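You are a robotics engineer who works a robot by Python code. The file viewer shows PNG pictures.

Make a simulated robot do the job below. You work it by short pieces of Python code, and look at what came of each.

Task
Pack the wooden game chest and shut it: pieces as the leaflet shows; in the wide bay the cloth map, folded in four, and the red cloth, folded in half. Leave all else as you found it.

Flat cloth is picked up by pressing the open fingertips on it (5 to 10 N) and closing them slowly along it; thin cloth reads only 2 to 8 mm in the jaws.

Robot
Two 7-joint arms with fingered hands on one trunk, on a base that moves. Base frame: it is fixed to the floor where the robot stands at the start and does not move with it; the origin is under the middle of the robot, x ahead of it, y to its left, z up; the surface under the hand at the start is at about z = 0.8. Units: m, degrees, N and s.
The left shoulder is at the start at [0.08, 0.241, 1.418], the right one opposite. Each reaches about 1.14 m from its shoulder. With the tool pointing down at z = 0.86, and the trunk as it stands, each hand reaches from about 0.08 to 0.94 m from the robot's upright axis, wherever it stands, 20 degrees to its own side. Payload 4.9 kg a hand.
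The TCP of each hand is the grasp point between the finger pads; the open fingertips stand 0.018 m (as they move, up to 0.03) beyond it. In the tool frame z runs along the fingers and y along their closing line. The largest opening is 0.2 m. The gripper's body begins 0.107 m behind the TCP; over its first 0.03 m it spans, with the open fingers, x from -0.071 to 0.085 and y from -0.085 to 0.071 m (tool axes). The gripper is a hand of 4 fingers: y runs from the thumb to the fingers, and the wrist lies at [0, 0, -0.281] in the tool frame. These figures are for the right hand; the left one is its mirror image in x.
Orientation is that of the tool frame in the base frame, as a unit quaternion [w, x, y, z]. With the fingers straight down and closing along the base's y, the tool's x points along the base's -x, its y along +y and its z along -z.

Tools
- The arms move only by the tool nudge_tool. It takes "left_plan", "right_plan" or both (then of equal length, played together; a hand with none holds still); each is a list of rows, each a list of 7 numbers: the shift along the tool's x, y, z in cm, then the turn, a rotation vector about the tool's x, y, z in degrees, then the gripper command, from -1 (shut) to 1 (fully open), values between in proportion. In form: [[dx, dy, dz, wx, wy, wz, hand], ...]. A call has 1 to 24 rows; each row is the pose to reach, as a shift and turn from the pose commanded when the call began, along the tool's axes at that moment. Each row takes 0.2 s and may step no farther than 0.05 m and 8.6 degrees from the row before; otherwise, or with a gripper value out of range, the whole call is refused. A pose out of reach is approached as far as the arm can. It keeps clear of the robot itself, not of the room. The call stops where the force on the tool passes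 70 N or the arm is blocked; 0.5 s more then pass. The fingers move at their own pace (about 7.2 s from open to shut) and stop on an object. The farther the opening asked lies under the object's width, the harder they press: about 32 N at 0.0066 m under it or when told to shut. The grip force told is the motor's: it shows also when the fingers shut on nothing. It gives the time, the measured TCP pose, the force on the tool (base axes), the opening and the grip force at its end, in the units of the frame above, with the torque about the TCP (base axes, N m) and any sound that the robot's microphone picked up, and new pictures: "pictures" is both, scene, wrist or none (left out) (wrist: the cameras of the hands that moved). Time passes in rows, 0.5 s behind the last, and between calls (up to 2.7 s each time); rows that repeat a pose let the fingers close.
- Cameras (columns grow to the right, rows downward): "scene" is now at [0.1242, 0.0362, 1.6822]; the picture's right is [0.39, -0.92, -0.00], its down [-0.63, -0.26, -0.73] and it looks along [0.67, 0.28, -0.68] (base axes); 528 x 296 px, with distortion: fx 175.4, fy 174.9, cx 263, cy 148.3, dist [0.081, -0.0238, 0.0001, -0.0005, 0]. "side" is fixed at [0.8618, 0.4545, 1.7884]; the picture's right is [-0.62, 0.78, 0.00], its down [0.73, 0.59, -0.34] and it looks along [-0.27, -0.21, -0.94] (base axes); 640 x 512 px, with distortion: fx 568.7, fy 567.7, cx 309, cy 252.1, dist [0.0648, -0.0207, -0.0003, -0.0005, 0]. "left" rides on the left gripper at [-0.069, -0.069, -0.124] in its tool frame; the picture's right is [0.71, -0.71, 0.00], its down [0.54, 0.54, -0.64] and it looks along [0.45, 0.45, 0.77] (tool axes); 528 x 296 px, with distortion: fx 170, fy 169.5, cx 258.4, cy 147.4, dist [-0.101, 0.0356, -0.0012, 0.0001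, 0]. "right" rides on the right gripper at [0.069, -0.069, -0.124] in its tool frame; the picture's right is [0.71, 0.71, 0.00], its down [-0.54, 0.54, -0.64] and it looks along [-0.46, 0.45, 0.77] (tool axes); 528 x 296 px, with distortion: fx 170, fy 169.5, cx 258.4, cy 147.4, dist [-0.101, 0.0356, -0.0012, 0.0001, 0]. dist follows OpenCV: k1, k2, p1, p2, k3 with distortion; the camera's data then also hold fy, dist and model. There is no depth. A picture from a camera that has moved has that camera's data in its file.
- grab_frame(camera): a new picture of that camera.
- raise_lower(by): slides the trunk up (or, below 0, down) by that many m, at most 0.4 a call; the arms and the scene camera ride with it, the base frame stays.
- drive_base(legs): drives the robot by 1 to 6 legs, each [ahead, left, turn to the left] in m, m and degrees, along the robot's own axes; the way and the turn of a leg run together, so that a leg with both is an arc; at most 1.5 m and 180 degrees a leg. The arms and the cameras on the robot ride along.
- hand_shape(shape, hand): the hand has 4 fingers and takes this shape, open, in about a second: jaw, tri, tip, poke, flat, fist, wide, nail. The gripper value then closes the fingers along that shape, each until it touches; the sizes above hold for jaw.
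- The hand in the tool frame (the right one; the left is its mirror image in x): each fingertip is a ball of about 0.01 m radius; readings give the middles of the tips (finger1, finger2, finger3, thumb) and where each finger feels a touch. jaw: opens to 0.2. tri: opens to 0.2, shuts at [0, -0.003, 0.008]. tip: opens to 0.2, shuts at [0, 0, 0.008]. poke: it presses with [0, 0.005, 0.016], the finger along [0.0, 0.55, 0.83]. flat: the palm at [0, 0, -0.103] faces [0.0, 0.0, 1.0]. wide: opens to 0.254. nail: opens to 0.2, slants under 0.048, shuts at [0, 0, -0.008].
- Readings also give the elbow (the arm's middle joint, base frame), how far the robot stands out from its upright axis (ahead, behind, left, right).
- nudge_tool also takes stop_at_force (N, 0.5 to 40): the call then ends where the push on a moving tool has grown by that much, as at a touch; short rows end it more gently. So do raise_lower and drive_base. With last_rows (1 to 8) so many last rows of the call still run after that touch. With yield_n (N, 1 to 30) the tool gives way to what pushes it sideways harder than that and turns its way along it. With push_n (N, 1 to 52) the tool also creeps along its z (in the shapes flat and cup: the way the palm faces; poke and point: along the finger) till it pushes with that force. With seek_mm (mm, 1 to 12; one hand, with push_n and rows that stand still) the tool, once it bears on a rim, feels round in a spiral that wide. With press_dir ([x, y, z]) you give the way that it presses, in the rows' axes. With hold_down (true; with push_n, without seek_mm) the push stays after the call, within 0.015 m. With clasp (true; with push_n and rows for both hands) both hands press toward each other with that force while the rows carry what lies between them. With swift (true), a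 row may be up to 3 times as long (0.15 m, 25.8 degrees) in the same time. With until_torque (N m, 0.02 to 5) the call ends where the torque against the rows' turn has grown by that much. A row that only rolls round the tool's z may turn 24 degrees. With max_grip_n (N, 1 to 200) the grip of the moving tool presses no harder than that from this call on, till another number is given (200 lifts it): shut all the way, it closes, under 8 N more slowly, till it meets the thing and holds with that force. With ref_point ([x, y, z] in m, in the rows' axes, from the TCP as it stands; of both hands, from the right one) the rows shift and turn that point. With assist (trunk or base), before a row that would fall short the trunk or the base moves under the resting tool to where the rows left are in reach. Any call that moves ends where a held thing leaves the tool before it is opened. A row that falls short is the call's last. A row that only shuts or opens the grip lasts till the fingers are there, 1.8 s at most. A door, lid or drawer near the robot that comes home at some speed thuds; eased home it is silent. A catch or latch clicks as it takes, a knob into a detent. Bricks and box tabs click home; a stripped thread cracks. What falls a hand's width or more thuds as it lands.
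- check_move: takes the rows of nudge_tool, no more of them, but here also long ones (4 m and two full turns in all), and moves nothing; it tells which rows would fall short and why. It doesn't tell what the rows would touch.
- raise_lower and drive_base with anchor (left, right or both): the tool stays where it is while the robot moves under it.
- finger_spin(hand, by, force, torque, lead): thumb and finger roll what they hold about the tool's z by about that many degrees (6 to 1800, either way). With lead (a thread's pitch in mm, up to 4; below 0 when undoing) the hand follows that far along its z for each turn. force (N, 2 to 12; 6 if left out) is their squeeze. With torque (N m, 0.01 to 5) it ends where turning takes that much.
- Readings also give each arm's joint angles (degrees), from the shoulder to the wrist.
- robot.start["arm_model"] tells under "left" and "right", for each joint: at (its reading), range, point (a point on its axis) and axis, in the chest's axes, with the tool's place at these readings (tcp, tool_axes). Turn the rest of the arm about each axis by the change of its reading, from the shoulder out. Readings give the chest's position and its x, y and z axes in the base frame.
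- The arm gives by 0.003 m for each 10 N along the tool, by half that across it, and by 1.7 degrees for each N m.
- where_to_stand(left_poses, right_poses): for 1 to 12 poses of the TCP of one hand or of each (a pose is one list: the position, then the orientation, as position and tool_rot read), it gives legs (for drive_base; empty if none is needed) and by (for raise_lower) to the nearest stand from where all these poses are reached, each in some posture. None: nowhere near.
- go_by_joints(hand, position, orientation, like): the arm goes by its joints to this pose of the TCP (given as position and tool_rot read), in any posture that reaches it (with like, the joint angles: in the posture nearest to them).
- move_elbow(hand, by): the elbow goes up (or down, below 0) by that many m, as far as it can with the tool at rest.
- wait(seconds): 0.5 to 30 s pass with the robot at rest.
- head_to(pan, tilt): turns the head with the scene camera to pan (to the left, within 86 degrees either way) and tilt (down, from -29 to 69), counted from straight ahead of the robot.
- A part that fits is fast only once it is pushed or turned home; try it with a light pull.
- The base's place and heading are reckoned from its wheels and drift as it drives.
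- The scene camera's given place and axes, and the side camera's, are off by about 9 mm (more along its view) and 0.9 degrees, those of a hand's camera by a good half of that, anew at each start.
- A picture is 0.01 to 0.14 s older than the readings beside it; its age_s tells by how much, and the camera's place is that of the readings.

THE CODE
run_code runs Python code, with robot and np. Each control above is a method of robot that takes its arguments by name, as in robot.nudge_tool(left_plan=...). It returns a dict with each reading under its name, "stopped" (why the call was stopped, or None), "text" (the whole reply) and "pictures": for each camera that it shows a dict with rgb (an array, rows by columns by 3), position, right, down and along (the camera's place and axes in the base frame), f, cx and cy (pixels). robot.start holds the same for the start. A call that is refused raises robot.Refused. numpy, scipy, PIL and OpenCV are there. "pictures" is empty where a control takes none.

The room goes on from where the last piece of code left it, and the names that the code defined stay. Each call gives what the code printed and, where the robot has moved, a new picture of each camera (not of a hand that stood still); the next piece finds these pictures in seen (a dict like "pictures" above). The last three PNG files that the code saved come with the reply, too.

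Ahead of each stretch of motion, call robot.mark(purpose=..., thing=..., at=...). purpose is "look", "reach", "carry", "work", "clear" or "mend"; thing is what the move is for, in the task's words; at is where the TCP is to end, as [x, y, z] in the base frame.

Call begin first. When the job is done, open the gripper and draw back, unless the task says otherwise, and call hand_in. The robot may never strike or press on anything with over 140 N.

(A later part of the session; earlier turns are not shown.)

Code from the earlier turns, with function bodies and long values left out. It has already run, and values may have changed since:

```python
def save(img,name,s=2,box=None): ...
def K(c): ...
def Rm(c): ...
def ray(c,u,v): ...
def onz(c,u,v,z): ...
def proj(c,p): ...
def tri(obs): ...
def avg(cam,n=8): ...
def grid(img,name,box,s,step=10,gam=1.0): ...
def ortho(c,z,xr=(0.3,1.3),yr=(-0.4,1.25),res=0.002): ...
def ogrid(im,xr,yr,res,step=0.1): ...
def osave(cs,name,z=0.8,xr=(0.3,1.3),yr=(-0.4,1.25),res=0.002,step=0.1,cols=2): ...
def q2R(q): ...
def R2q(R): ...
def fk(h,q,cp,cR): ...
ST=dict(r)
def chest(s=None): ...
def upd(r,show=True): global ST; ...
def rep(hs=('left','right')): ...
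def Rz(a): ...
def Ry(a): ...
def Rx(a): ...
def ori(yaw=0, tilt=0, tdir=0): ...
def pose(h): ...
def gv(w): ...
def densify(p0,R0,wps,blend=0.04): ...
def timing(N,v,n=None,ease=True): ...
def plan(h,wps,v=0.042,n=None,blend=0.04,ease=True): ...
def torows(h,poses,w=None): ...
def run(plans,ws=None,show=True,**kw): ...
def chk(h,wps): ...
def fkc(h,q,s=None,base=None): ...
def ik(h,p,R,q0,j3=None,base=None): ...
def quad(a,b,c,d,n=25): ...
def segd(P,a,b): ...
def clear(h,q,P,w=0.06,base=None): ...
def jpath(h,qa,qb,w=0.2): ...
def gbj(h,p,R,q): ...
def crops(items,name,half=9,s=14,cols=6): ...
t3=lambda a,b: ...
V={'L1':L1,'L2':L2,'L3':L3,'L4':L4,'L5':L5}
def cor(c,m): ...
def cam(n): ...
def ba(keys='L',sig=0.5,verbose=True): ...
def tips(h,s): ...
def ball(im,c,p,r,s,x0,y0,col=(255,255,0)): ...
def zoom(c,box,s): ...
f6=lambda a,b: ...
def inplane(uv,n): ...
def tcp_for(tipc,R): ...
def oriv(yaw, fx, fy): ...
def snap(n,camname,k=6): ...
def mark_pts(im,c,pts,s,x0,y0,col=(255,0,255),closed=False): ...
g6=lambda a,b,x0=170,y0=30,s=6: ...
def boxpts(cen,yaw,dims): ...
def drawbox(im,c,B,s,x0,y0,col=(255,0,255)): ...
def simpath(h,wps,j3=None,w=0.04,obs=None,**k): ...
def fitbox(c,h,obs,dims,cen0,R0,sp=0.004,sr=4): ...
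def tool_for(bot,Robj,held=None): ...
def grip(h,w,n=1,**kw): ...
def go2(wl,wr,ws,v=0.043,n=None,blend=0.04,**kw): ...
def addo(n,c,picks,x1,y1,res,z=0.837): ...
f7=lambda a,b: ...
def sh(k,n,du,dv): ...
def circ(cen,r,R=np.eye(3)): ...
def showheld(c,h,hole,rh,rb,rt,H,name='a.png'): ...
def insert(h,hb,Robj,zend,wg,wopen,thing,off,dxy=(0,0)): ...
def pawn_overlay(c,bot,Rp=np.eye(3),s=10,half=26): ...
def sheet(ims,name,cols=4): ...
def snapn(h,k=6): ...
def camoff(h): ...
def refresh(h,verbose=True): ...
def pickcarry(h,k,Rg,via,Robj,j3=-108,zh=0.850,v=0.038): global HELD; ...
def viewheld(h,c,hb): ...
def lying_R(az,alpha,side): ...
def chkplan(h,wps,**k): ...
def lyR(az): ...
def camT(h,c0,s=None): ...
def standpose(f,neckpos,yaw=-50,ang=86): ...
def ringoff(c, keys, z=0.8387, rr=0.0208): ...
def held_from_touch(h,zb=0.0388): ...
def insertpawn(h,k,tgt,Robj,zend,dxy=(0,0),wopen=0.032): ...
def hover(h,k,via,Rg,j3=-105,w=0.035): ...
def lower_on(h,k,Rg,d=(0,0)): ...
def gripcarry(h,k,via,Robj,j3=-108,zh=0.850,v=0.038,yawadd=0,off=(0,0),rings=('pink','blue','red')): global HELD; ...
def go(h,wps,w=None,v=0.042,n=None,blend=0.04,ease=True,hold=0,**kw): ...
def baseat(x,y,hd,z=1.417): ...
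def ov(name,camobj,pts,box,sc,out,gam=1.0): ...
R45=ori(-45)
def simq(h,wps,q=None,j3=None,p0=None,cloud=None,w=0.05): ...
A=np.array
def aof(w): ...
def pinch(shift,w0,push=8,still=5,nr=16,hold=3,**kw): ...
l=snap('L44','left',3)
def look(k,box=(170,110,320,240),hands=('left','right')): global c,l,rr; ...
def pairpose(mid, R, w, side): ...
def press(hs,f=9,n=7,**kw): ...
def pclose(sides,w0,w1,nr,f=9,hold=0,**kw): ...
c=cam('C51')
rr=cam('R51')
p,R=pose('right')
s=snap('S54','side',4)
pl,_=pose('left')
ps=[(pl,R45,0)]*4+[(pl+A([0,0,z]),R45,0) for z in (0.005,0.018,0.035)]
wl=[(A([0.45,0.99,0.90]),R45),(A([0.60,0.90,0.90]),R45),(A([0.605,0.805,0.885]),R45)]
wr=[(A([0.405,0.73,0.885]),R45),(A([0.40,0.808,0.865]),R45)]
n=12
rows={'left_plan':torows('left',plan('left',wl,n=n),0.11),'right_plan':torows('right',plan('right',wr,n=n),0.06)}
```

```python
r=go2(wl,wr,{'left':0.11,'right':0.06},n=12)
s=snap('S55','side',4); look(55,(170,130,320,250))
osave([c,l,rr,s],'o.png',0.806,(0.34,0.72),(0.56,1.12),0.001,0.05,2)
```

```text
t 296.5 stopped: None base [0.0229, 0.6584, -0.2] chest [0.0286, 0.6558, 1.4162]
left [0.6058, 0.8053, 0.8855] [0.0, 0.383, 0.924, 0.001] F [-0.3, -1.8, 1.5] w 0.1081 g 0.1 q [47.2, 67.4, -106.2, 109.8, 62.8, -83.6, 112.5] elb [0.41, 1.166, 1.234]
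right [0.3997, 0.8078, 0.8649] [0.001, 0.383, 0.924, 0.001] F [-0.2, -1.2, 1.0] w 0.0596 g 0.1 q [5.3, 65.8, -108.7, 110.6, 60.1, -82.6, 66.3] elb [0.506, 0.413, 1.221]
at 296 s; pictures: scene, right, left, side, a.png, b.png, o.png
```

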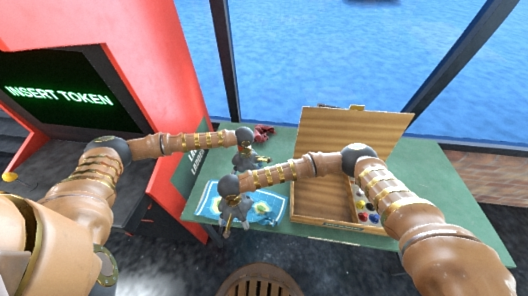

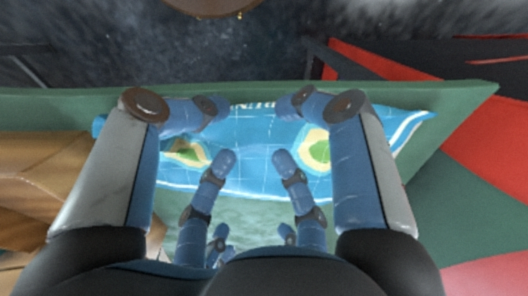

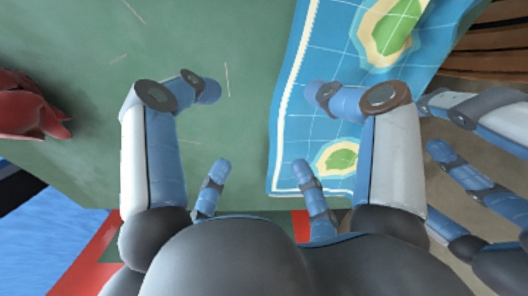

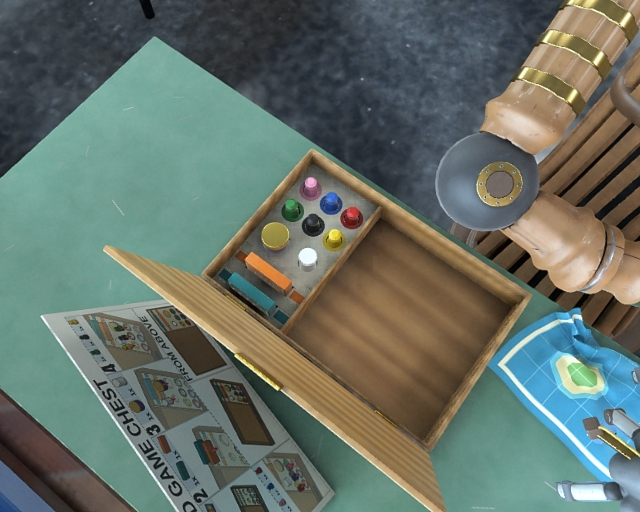

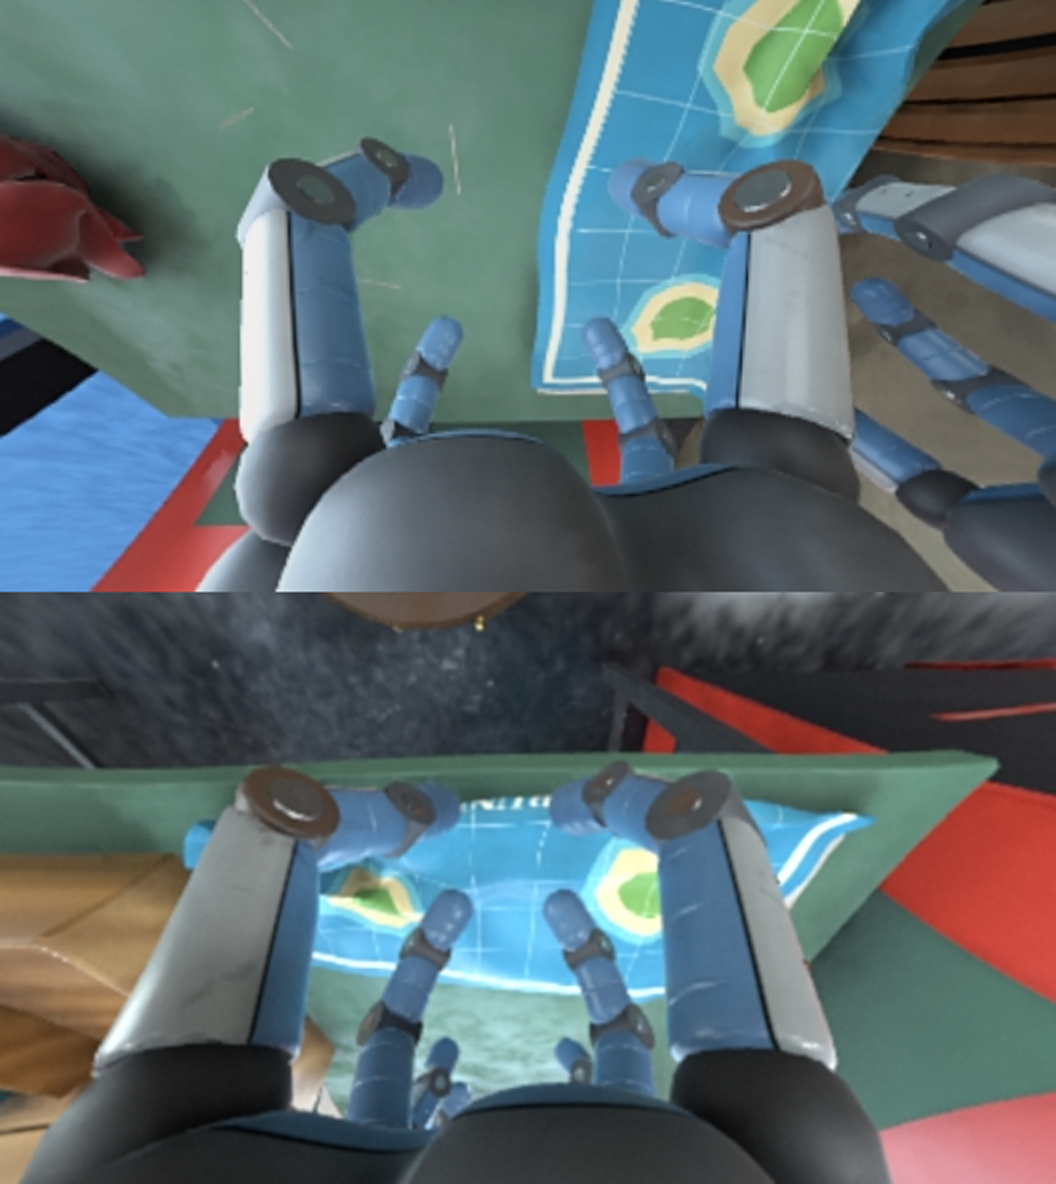

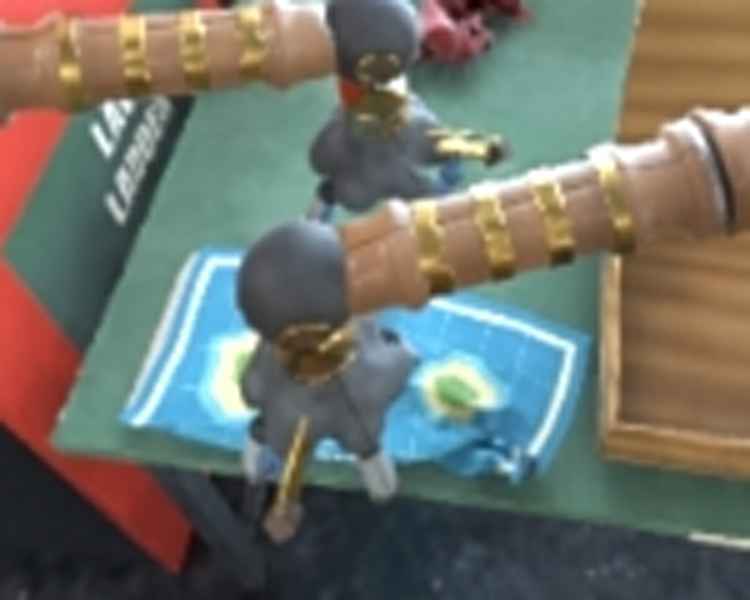

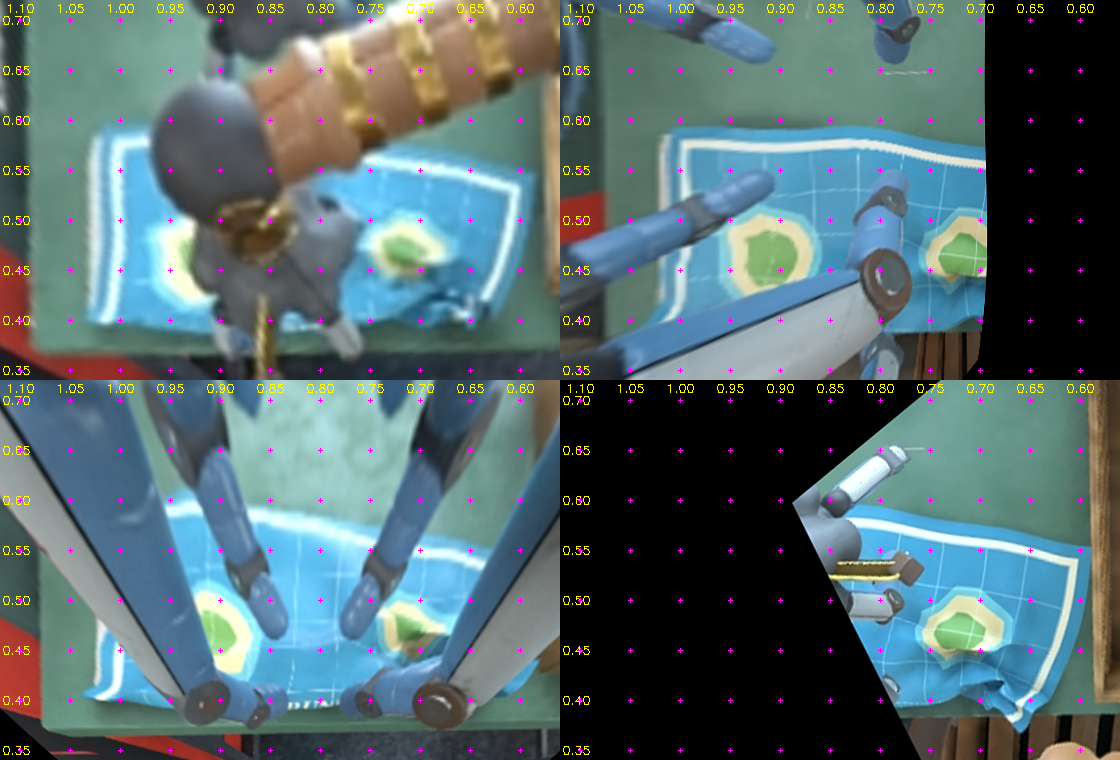

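```python
robot.mark(purpose='reach',thing='cloth map',at=[0.409,0.808,0.818])
r=go('right',[(A([0.409,0.808,0.8215]),R45)],w=0.062,n=5)
p,R=pose('right')
wsq=[0.062]*5+list(np.linspace(0.062,0,12)[1:])+[0]*3
r=run({'right':[(p,R,0)]*len(wsq)},{'right':wsq},push_n=7)
print(tips('right',ST))
look(56,(170,130,320,250))
```

```text
t 297.8 stopped: None base [0.0229, 0.6584, -0.2] chest [0.0285, 0.6557, 1.418]
right [0.4096, 0.808, 0.8218] [0.002, 0.384, 0.923, 0.0] F [0.0, 0.2, 2.6] w 0.0614 g 0.1 q [5.0, 63.6, -111.2, 105.4, 57.9, -79.0, 63.7] elb [0.497, 0.415, 1.206]
t 304.4 stopped: None base [0.0229, 0.6584, -0.2] chest [0.0282, 0.6556, 1.418]
right [0.4099, 0.808, 0.8152] [0.001, 0.384, 0.923, 0.0] F [-0.6, -0.4, 7.6] w 0.0258 g 25.0 q [5.1, 62.9, -111.4, 104.7, 57.4, -78.7, 63.2] elb [0.495, 0.415, 1.201]
[[0.40031093 0.8150986  0.81217683]
 [0.42032537 0.81567222 0.81141335]
 [0.41681488 0.80175405 0.81271757]
 [0.39954834 0.79742344 0.812489  ]]
at 304 s; pictures: scene, right, side, a.png, b.png
```

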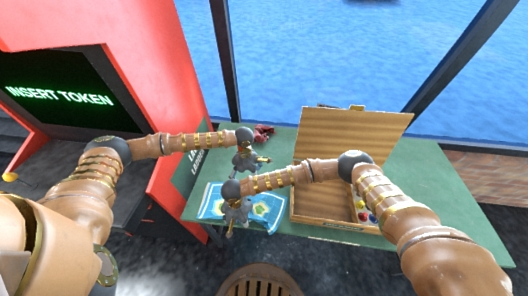

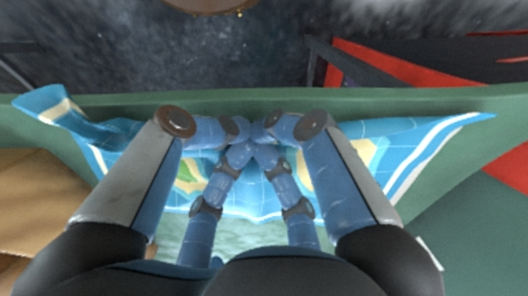

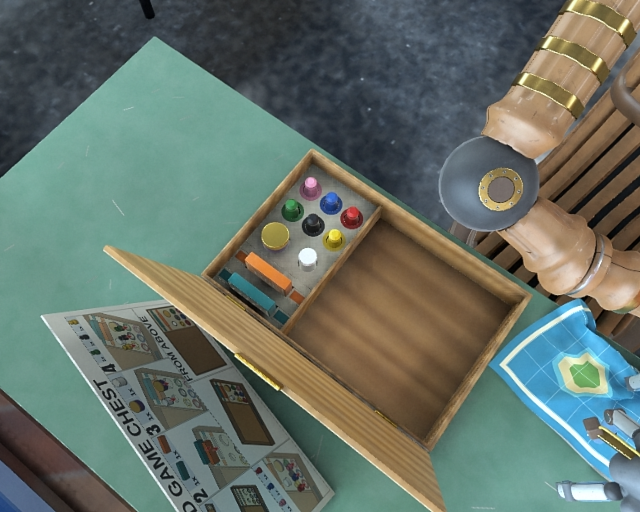

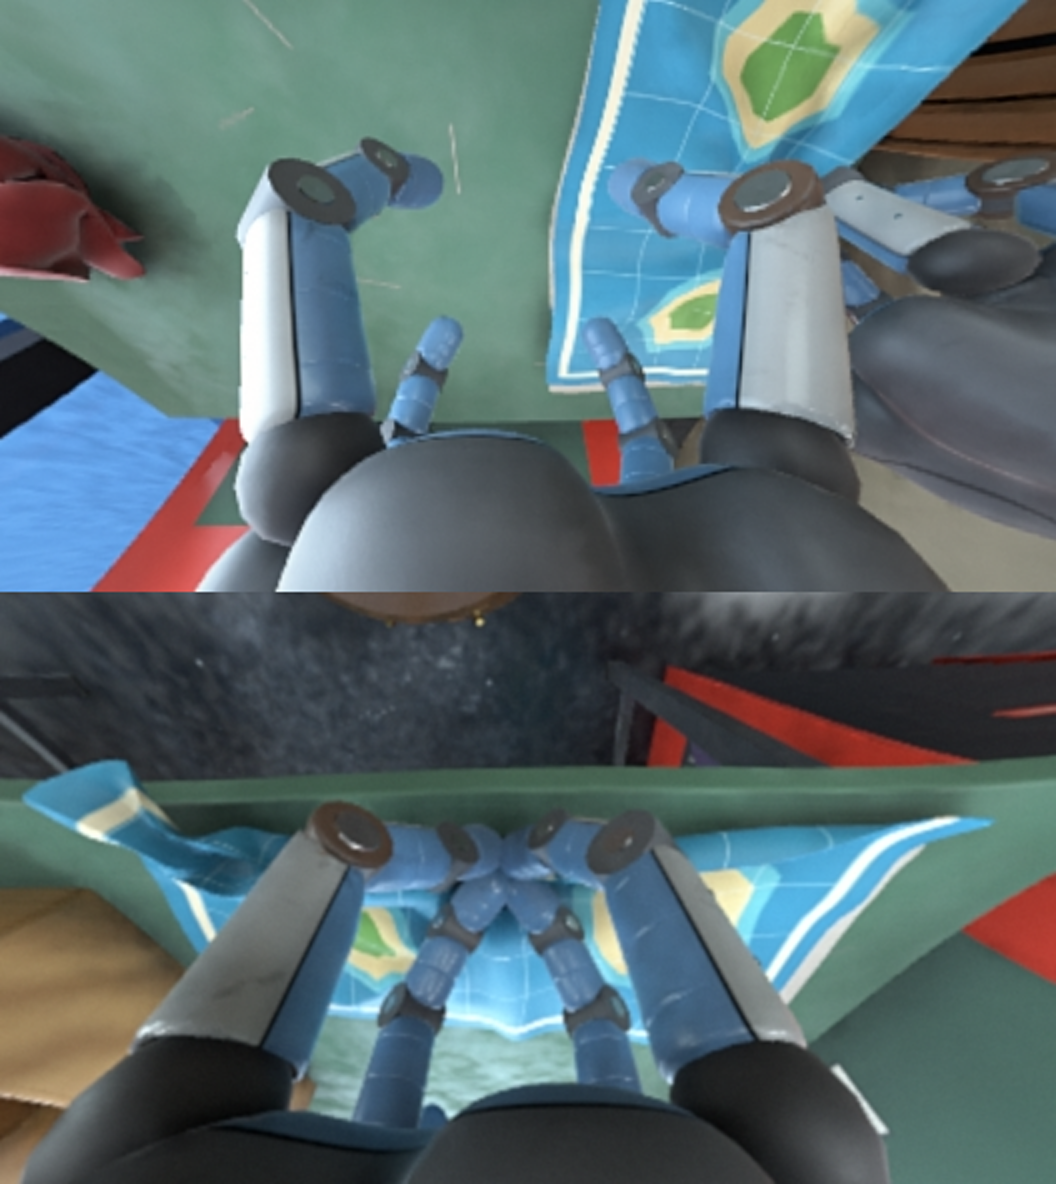

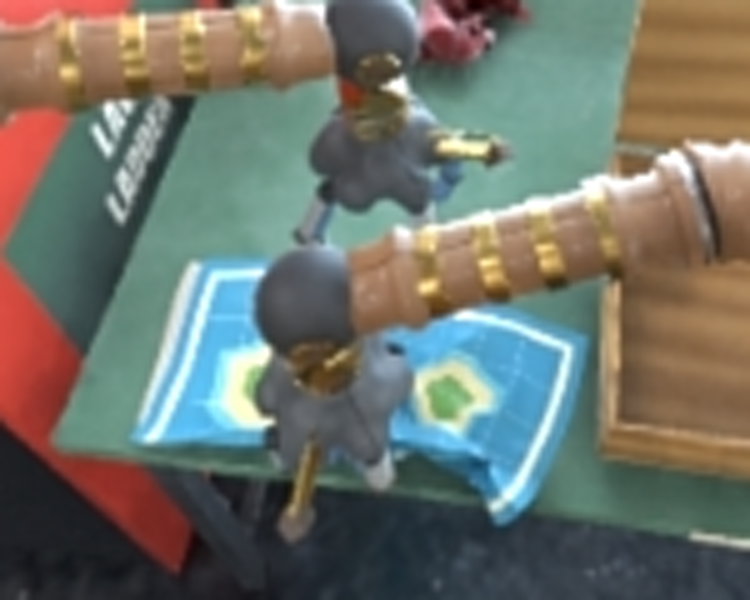

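```python
s=snap('S56','side',4)
osave([l,s],'o.png',0.805,(0.34,0.68),(0.56,1.06),0.0009,0.05,2)
def chk2(wl,wr,wl_=0.02,wr_=0.0,n=12):
    rows={'left_plan':torows('left',plan('left',wl,n=n),wl_),'right_plan':torows('right',plan('right',wr,n=n),wr_)}
    print(robot.check_move(**rows)['text'].split('\n')[0])
for t in (0,8,14,20):
    Rn=oriv(-45,t,0)
    print(t,end=' '); chk2([(A([0.60,0.805,0.84]),R45),(A([0.553,0.803,0.82]),R45)],[(tcp_for(A([0.41,0.808,0.82]),Rn),Rn)])
```

```text
0 every row is in reach
8 every row is in reach
14 every row is in reach
20 every row is in reach
at 304 s; pictures: scene, side, o.png
```

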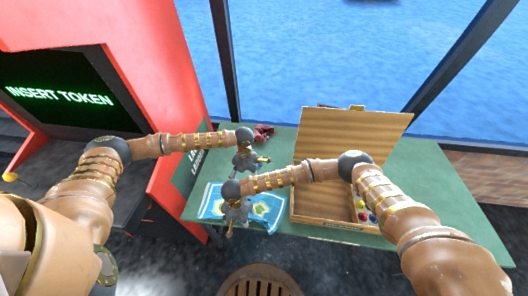

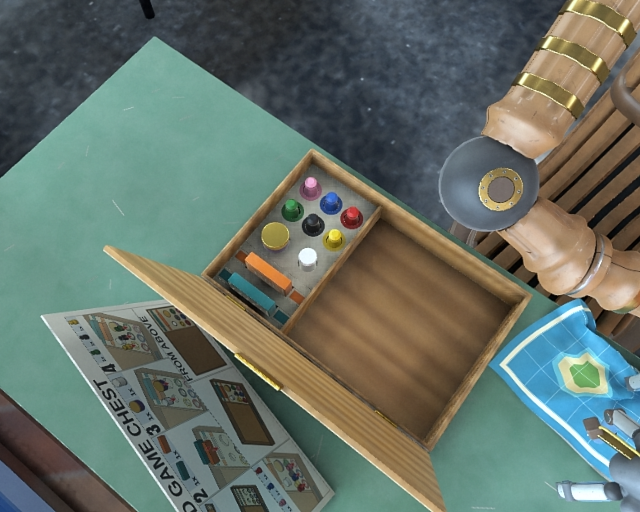

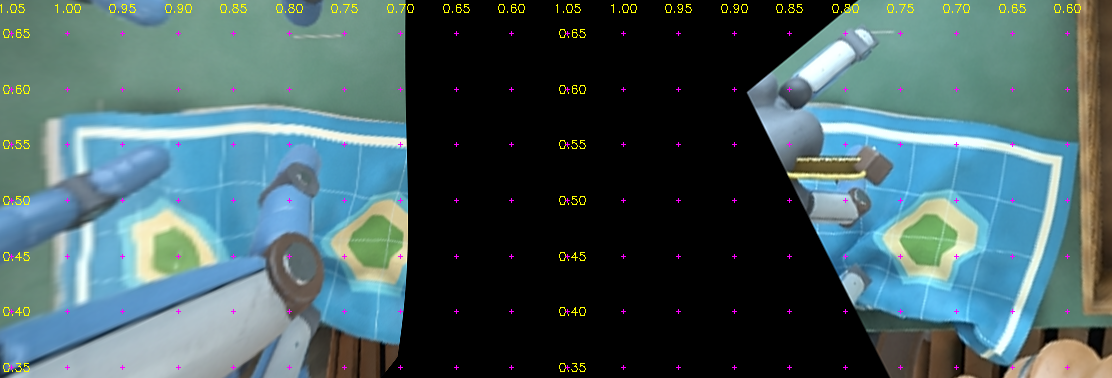

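```python
robot.mark(purpose='reach',thing='cloth map',at=[0.56,0.80,0.818])
Rn=oriv(-45,14,0); Rf=oriv(-45,6,0)
p,R=pose('right'); tc=p+R@A([0,0,0.003])
pn=tc+A([0,0,0.01])-Rn@A([0,0,0.003])
pe=pairpose([0.548,0.801,0.814],Rf,0.11,(-1,0,0))
r=go2([(pe+[0,0,0.03],Rf),(pe,Rf)],[(pn,Rn)],{'left':0.11,'right':0},n=8,blend=0.015)
r=press(['left'],9,5)
print(tips('left',ST))
r=pclose({'left':(-1,0,0)},0.11,0.0,19,f=8,hold=3)
print(tips('left',ST))
look(57,(170,130,320,250))
```

```text
t 306.4 stopped: None base [0.0229, 0.6584, -0.2] chest [0.0283, 0.6557, 1.4175]
left [0.5926, 0.8009, 0.8271] [0.051, 0.379, 0.924, 0.02] F [-1.8, -2.2, 3.2] w 0.1081 g 0.1 q [49.5, 63.2, -113.2, 110.7, 50.1, -78.0, 116.5] elb [0.387, 1.167, 1.201]
right [0.4089, 0.8082, 0.823] [0.112, 0.382, 0.916, 0.047] F [0.1, 0.1, 1.1] w 0.0257 g 25.3 q [1.3, 64.1, -115.5, 110.4, 43.7, -84.8, 75.7] elb [0.497, 0.44, 1.207]
t 308.0 stopped: None base [0.0229, 0.6584, -0.2] chest [0.0277, 0.6557, 1.4174]
left [0.5924, 0.8014, 0.8243] [0.045, 0.379, 0.924, 0.021] F [-1.6, -1.5, 7.6] w 0.1102 g 0.0 q [49.1, 63.0, -113.2, 110.1, 50.5, -78.3, 116.3] elb [0.3891, 1.165, 1.2]
[[0.63879111 0.75592062 0.82106724]
 [0.63767958 0.84720317 0.82108609]
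 [0.5482445  0.84610795 0.8122754 ]
 [0.54821147 0.7543983  0.81093461]]
t 312.5 stopped: None base [0.0228, 0.6584, -0.2] chest [0.0276, 0.6556, 1.4174]
left [0.5603, 0.8004, 0.8141] [0.052, 0.38, 0.923, 0.019] F [1.6, -2.1, 8.9] w 0.0289 g 24.8 q [52.1, 61.4, -116.4, 113.9, 46.6, -78.4, 118.4] elb [0.369, 1.174, 1.188]
[[0.56956617 0.79280113 0.81425868]
 [0.56890798 0.80743372 0.81381815]
 [0.55533374 0.80928734 0.81360868]
 [0.55236303 0.79180282 0.81224987]]
at 314 s; pictures: scene, right, left, side, a.png, b.png
```

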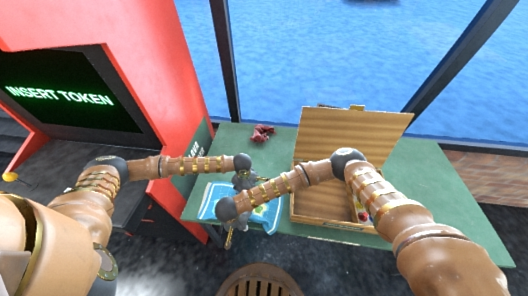

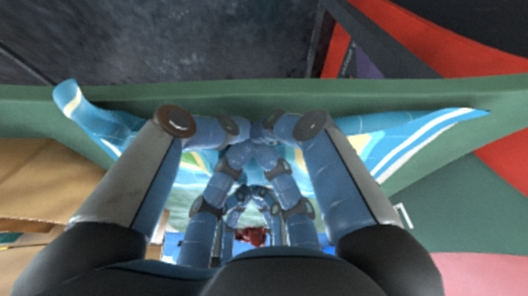

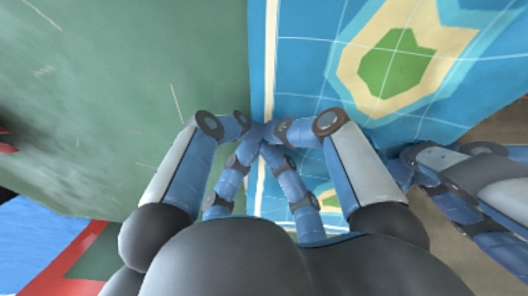

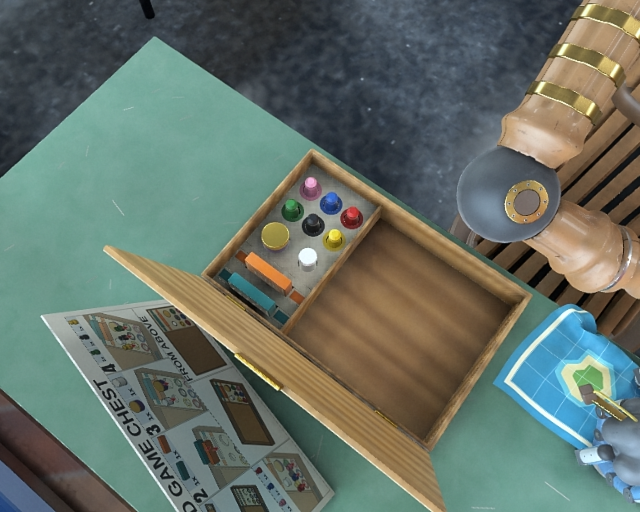

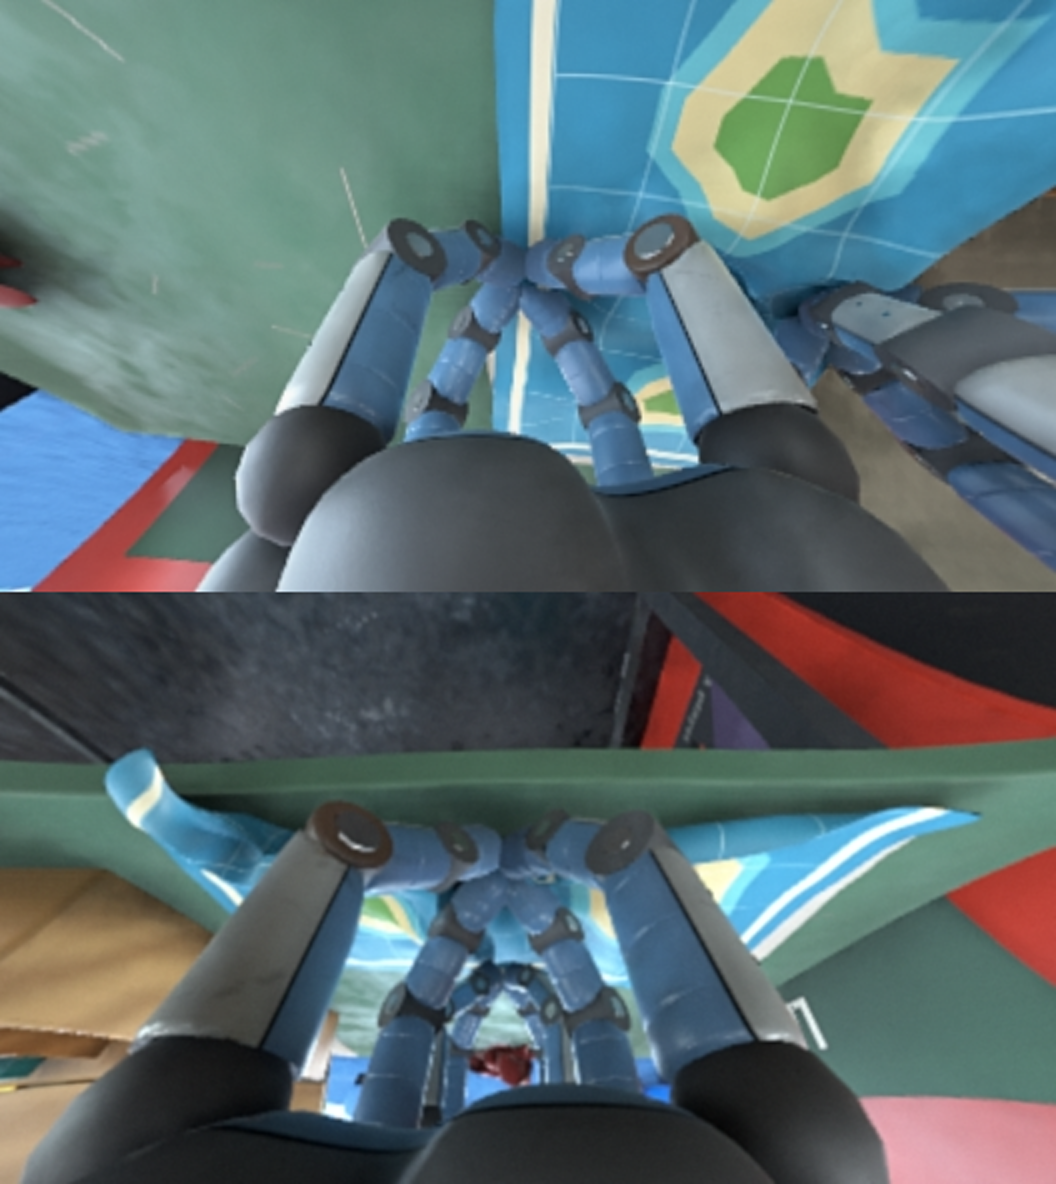

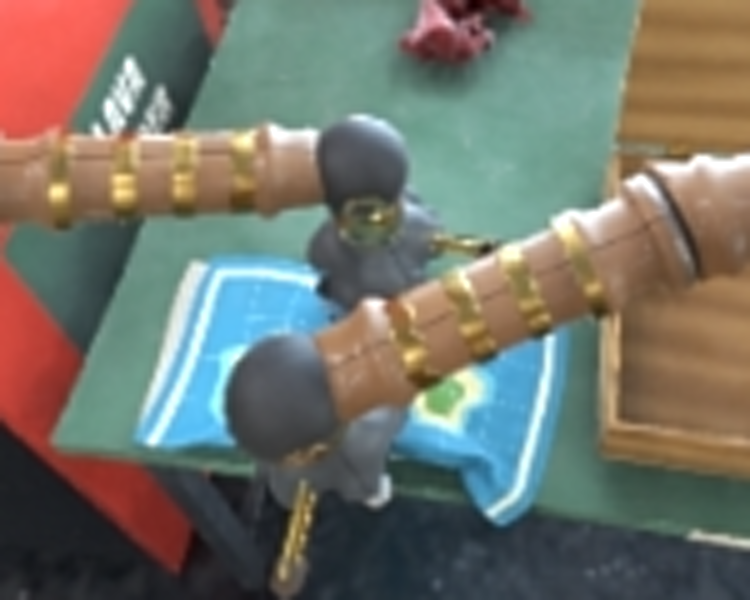

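```python
robot.mark(purpose='work',thing='cloth map',at=[0.51,0.80,1.12])
pl,_=pose('left'); pr,_=pose('right')
Rf2=oriv(-45,2,0); Rn2=oriv(-45,12,0)
r=go2([(pl+[0.012,0,0.066],Rf2)],[(pr+[0.012,0,0.057],Rn2)],{'left':0,'right':0},n=8)
print(tips('left',ST))
look(58,(170,130,320,250)); s=snap('S58','side',4); save(V['S58']['rgb'],'c.png',4,(440,280,640,512))
```

```text
t 316.4 stopped: None base [0.0229, 0.6584, -0.2] chest [0.0284, 0.656, 1.4165]
left [0.5716, 0.8008, 0.8775] [0.016, 0.385, 0.923, 0.008] F [-1.3, -2.6, -0.4] w 0.0244 g 24.9 q [49.8, 65.3, -109.0, 115.5, 57.2, -84.5, 116.4] elb [0.392, 1.174, 1.218]
right [0.4205, 0.808, 0.8799] [0.099, 0.378, 0.92, 0.04] F [-0.5, 0.0, 0.5] w 0.0256 g 24.5 q [2.8, 67.8, -110.6, 114.3, 50.1, -87.7, 73.1] elb [0.512, 0.43, 1.234]
[[0.57689842 0.79321002 0.87666994]
 [0.57932239 0.80614017 0.87598763]
 [0.56629276 0.80995486 0.87483134]
 [0.56296694 0.79172902 0.87426772]]
at 320 s; pictures: scene, right, left, side, a.png, b.png, c.png
```

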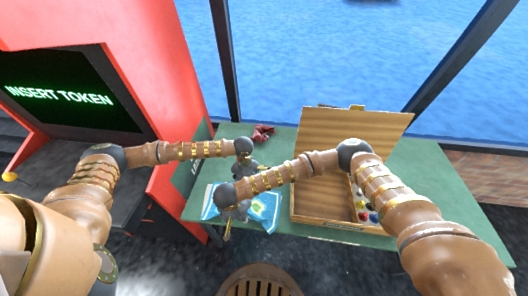

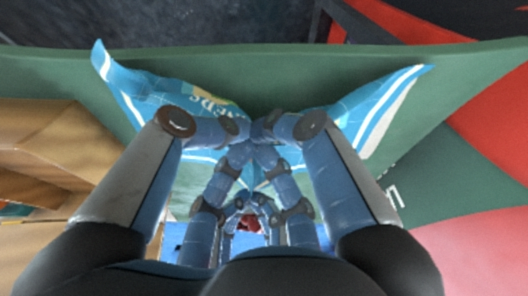

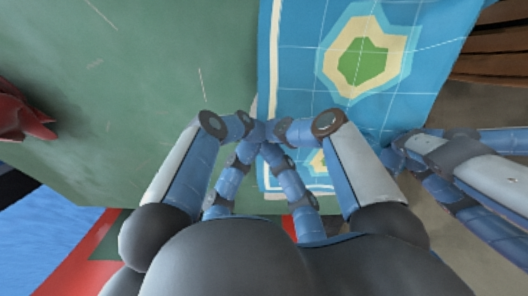

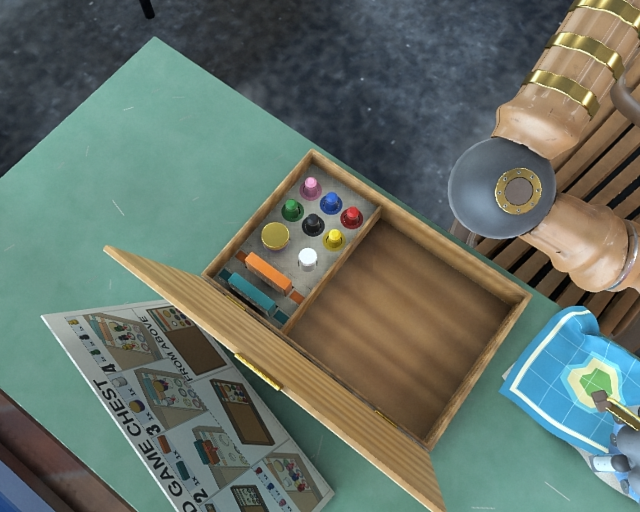

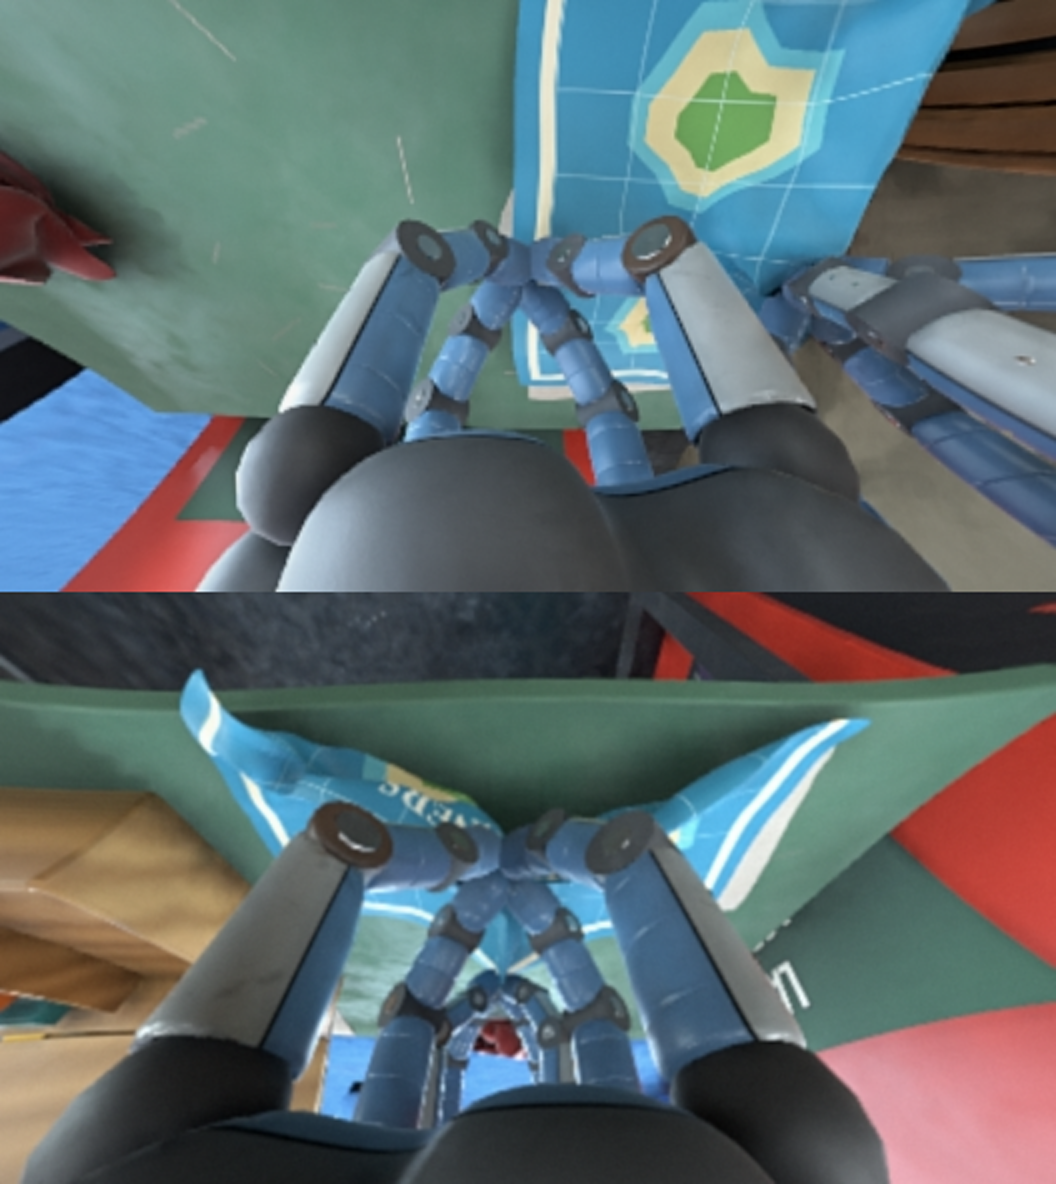

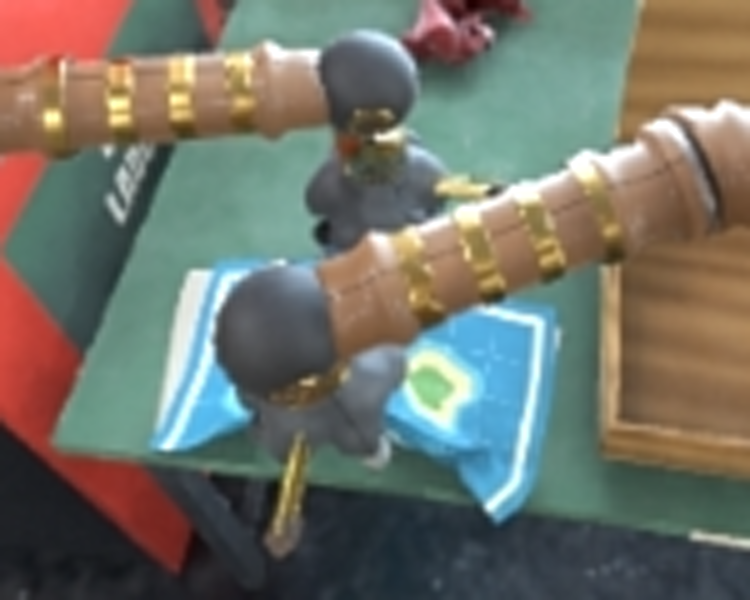

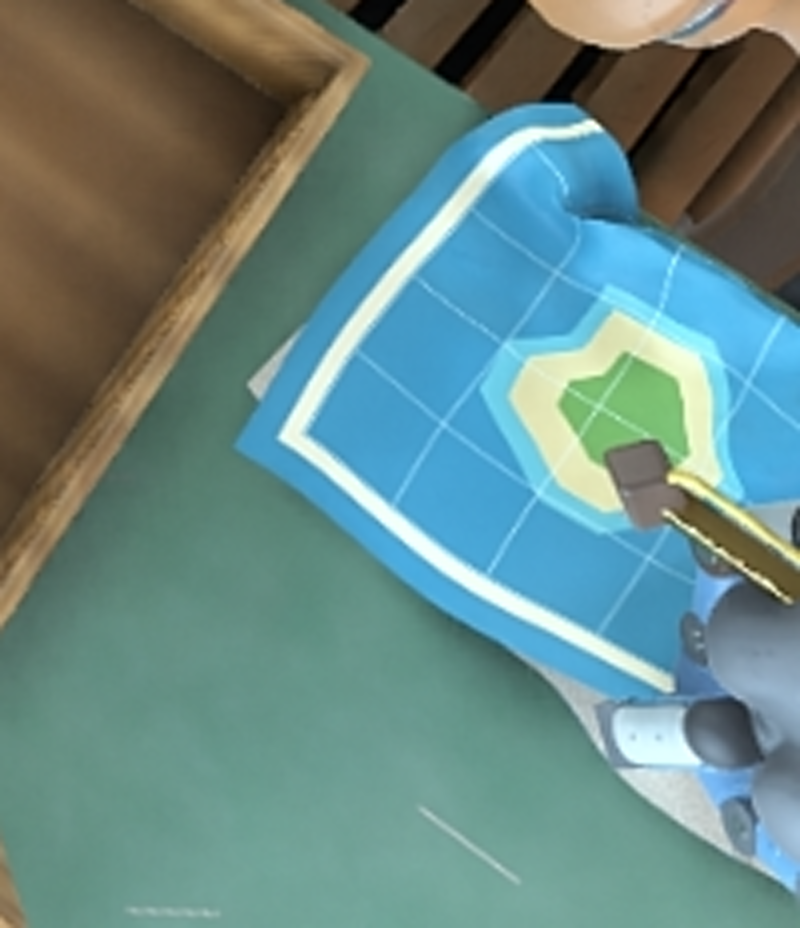

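```python
snap('L58','left',8); snap('S58','side',8); snap('R58','right',8)
l=cam('L58'); s=cam('S58')
grid(V['S58']['rgb'],'a.png',(540,410,640,512),9,10)
grid(V['L58']['rgb'],'b.png',(215,70,315,210),7,10)
save(V['R58']['rgb'],'c.png',7,(170,110,330,240))
for z in (0.803,0.83,0.85,0.87):
    print(z,[np.round(onz(s,u,v,z),3).tolist() for u,v in [(570,445),(583,455),(592,467),(605,483),(620,494)]])
    print('  L',[np.round(onz(l,u,v,z),3).tolist() for u,v in [(257,94),(251,105),(250,113)]])
```

```text
0.803 [[0.578, 0.761, 0.803], [0.578, 0.784, 0.803], [0.585, 0.804, 0.803], [0.594, 0.83, 0.803], [0.593, 0.856, 0.803]]
  L [[0.579, 0.786, 0.803], [0.587, 0.801, 0.803], [0.589, 0.813, 0.803]]
0.83 [[0.586, 0.753, 0.83], [0.586, 0.775, 0.83], [0.593, 0.794, 0.83], [0.601, 0.82, 0.83], [0.601, 0.844, 0.83]]
  L [[0.578, 0.775, 0.83], [0.585, 0.788, 0.83], [0.586, 0.798, 0.83]]
0.85 [[0.592, 0.746, 0.85], [0.592, 0.768, 0.85], [0.599, 0.787, 0.85], [0.607, 0.812, 0.85], [0.606, 0.836, 0.85]]
  L [[0.577, 0.766, 0.85], [0.584, 0.778, 0.85], [0.585, 0.787, 0.85]]
0.87 [[0.598, 0.74, 0.87], [0.598, 0.762, 0.87], [0.604, 0.78, 0.87], [0.612, 0.805, 0.87], [0.612, 0.828, 0.87]]
  L [[0.577, 0.758, 0.87], [0.582, 0.769, 0.87], [0.583, 0.776, 0.87]]
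at 326 s; pictures: a.png, b.png, c.png
```

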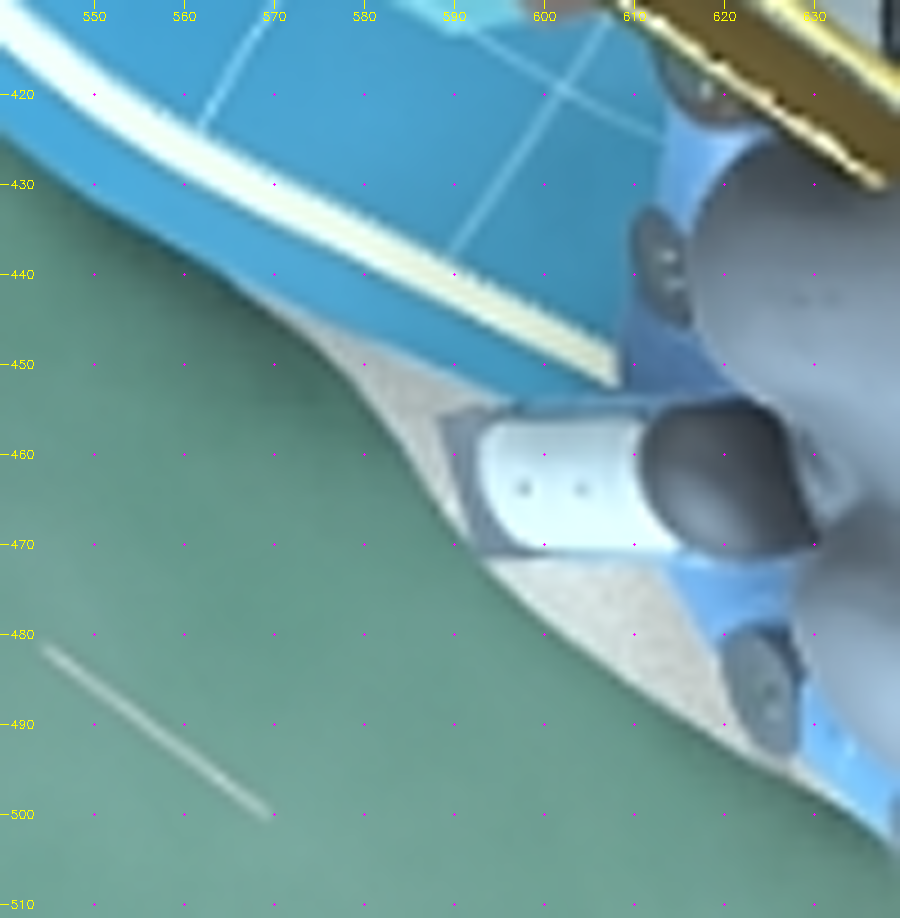

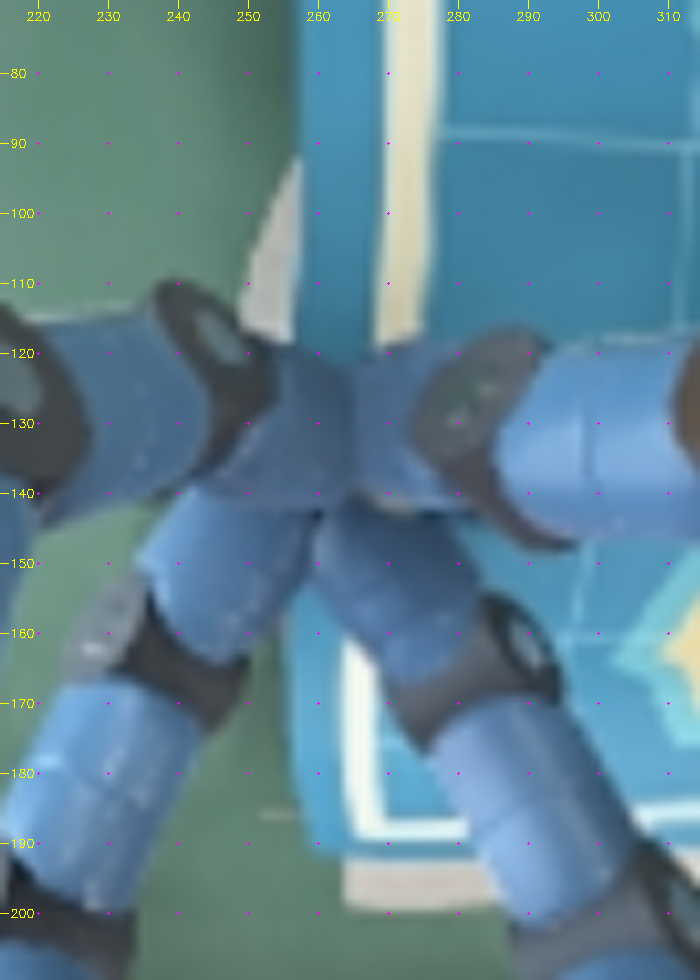

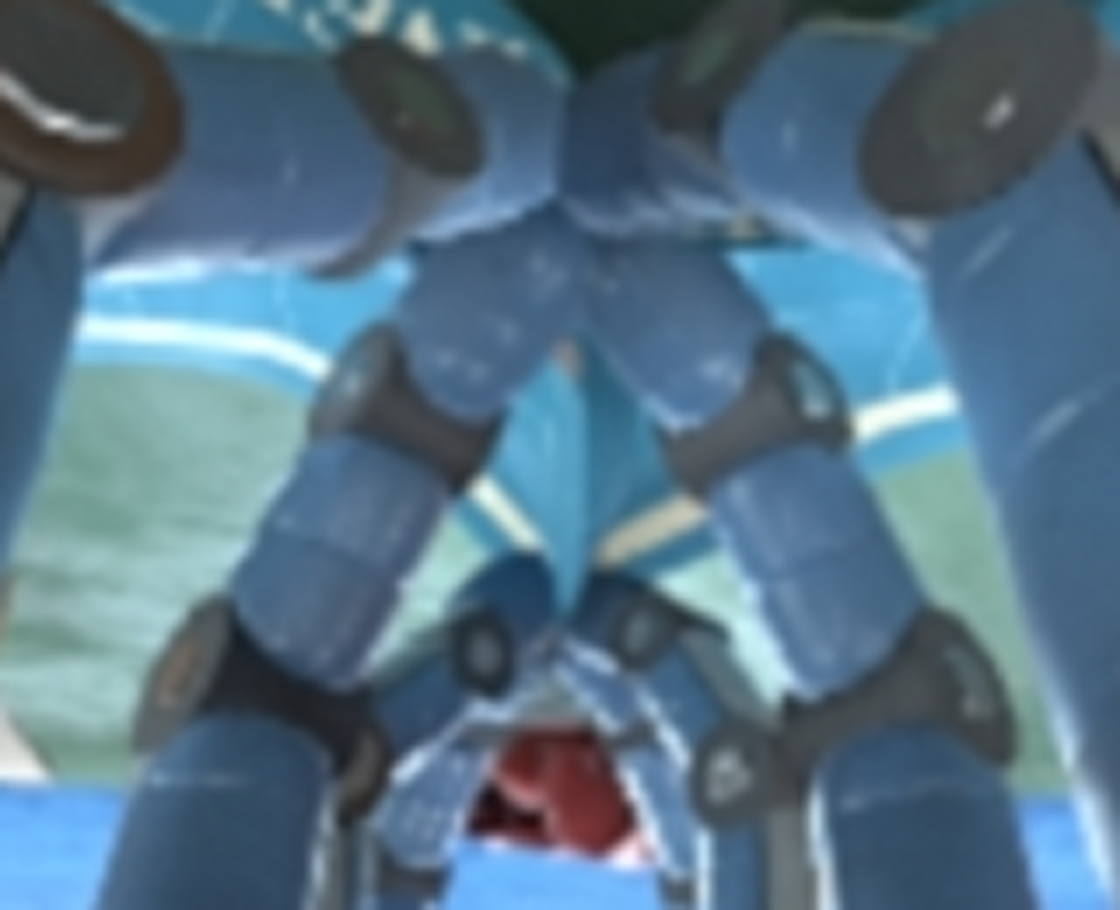

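```python
robot.mark(purpose='mend',thing='cloth map',at=[0.515,0.80,0.83])
Rn=oriv(-45,20,0); Rf=oriv(-45,-14,0)
def tcp3(tc,R): return A(tc,float)-R@A([0,0,0.003])
wl=[(tcp3([0.545,0.80,0.85],oriv(-45,-6,0)),oriv(-45,-6,0)),(tcp3([0.517,0.80,0.824],Rf),Rf)]
wr=[(tcp3([0.415,0.808,0.822],Rn),Rn)]
chk2(wl,wr,0,0,9)
r=go2(wl,wr,{'left':0,'right':0},n=9)
look(59,(170,130,320,250)); s=snap('S59','side',4)
osave([l,s],'o.png',0.805,(0.34,0.68),(0.56,1.06),0.0009,0.05,2)
```

```text
every row is in reach
t 328.8 stopped: None base [0.0229, 0.6584, -0.2] chest [0.0283, 0.656, 1.4175]
left [0.5179, 0.7999, 0.8268] [-0.115, 0.379, 0.917, -0.049] F [0.7, -2.6, 1.1] w 0.0218 g 24.5 q [48.2, 61.3, -110.5, 106.3, 69.3, -86.5, 110.1] elb [0.39, 1.155, 1.19]
right [0.4143, 0.8078, 0.8251] [0.159, 0.378, 0.91, 0.065] F [0.5, 0.9, 1.8] w 0.0256 g 25.1 q [-0.6, 64.5, -117.2, 111.3, 38.7, -87.9, 79.4] elb [0.497, 0.452, 1.208]
at 329 s; pictures: scene, right, left, side, a.png, b.png, o.png
```

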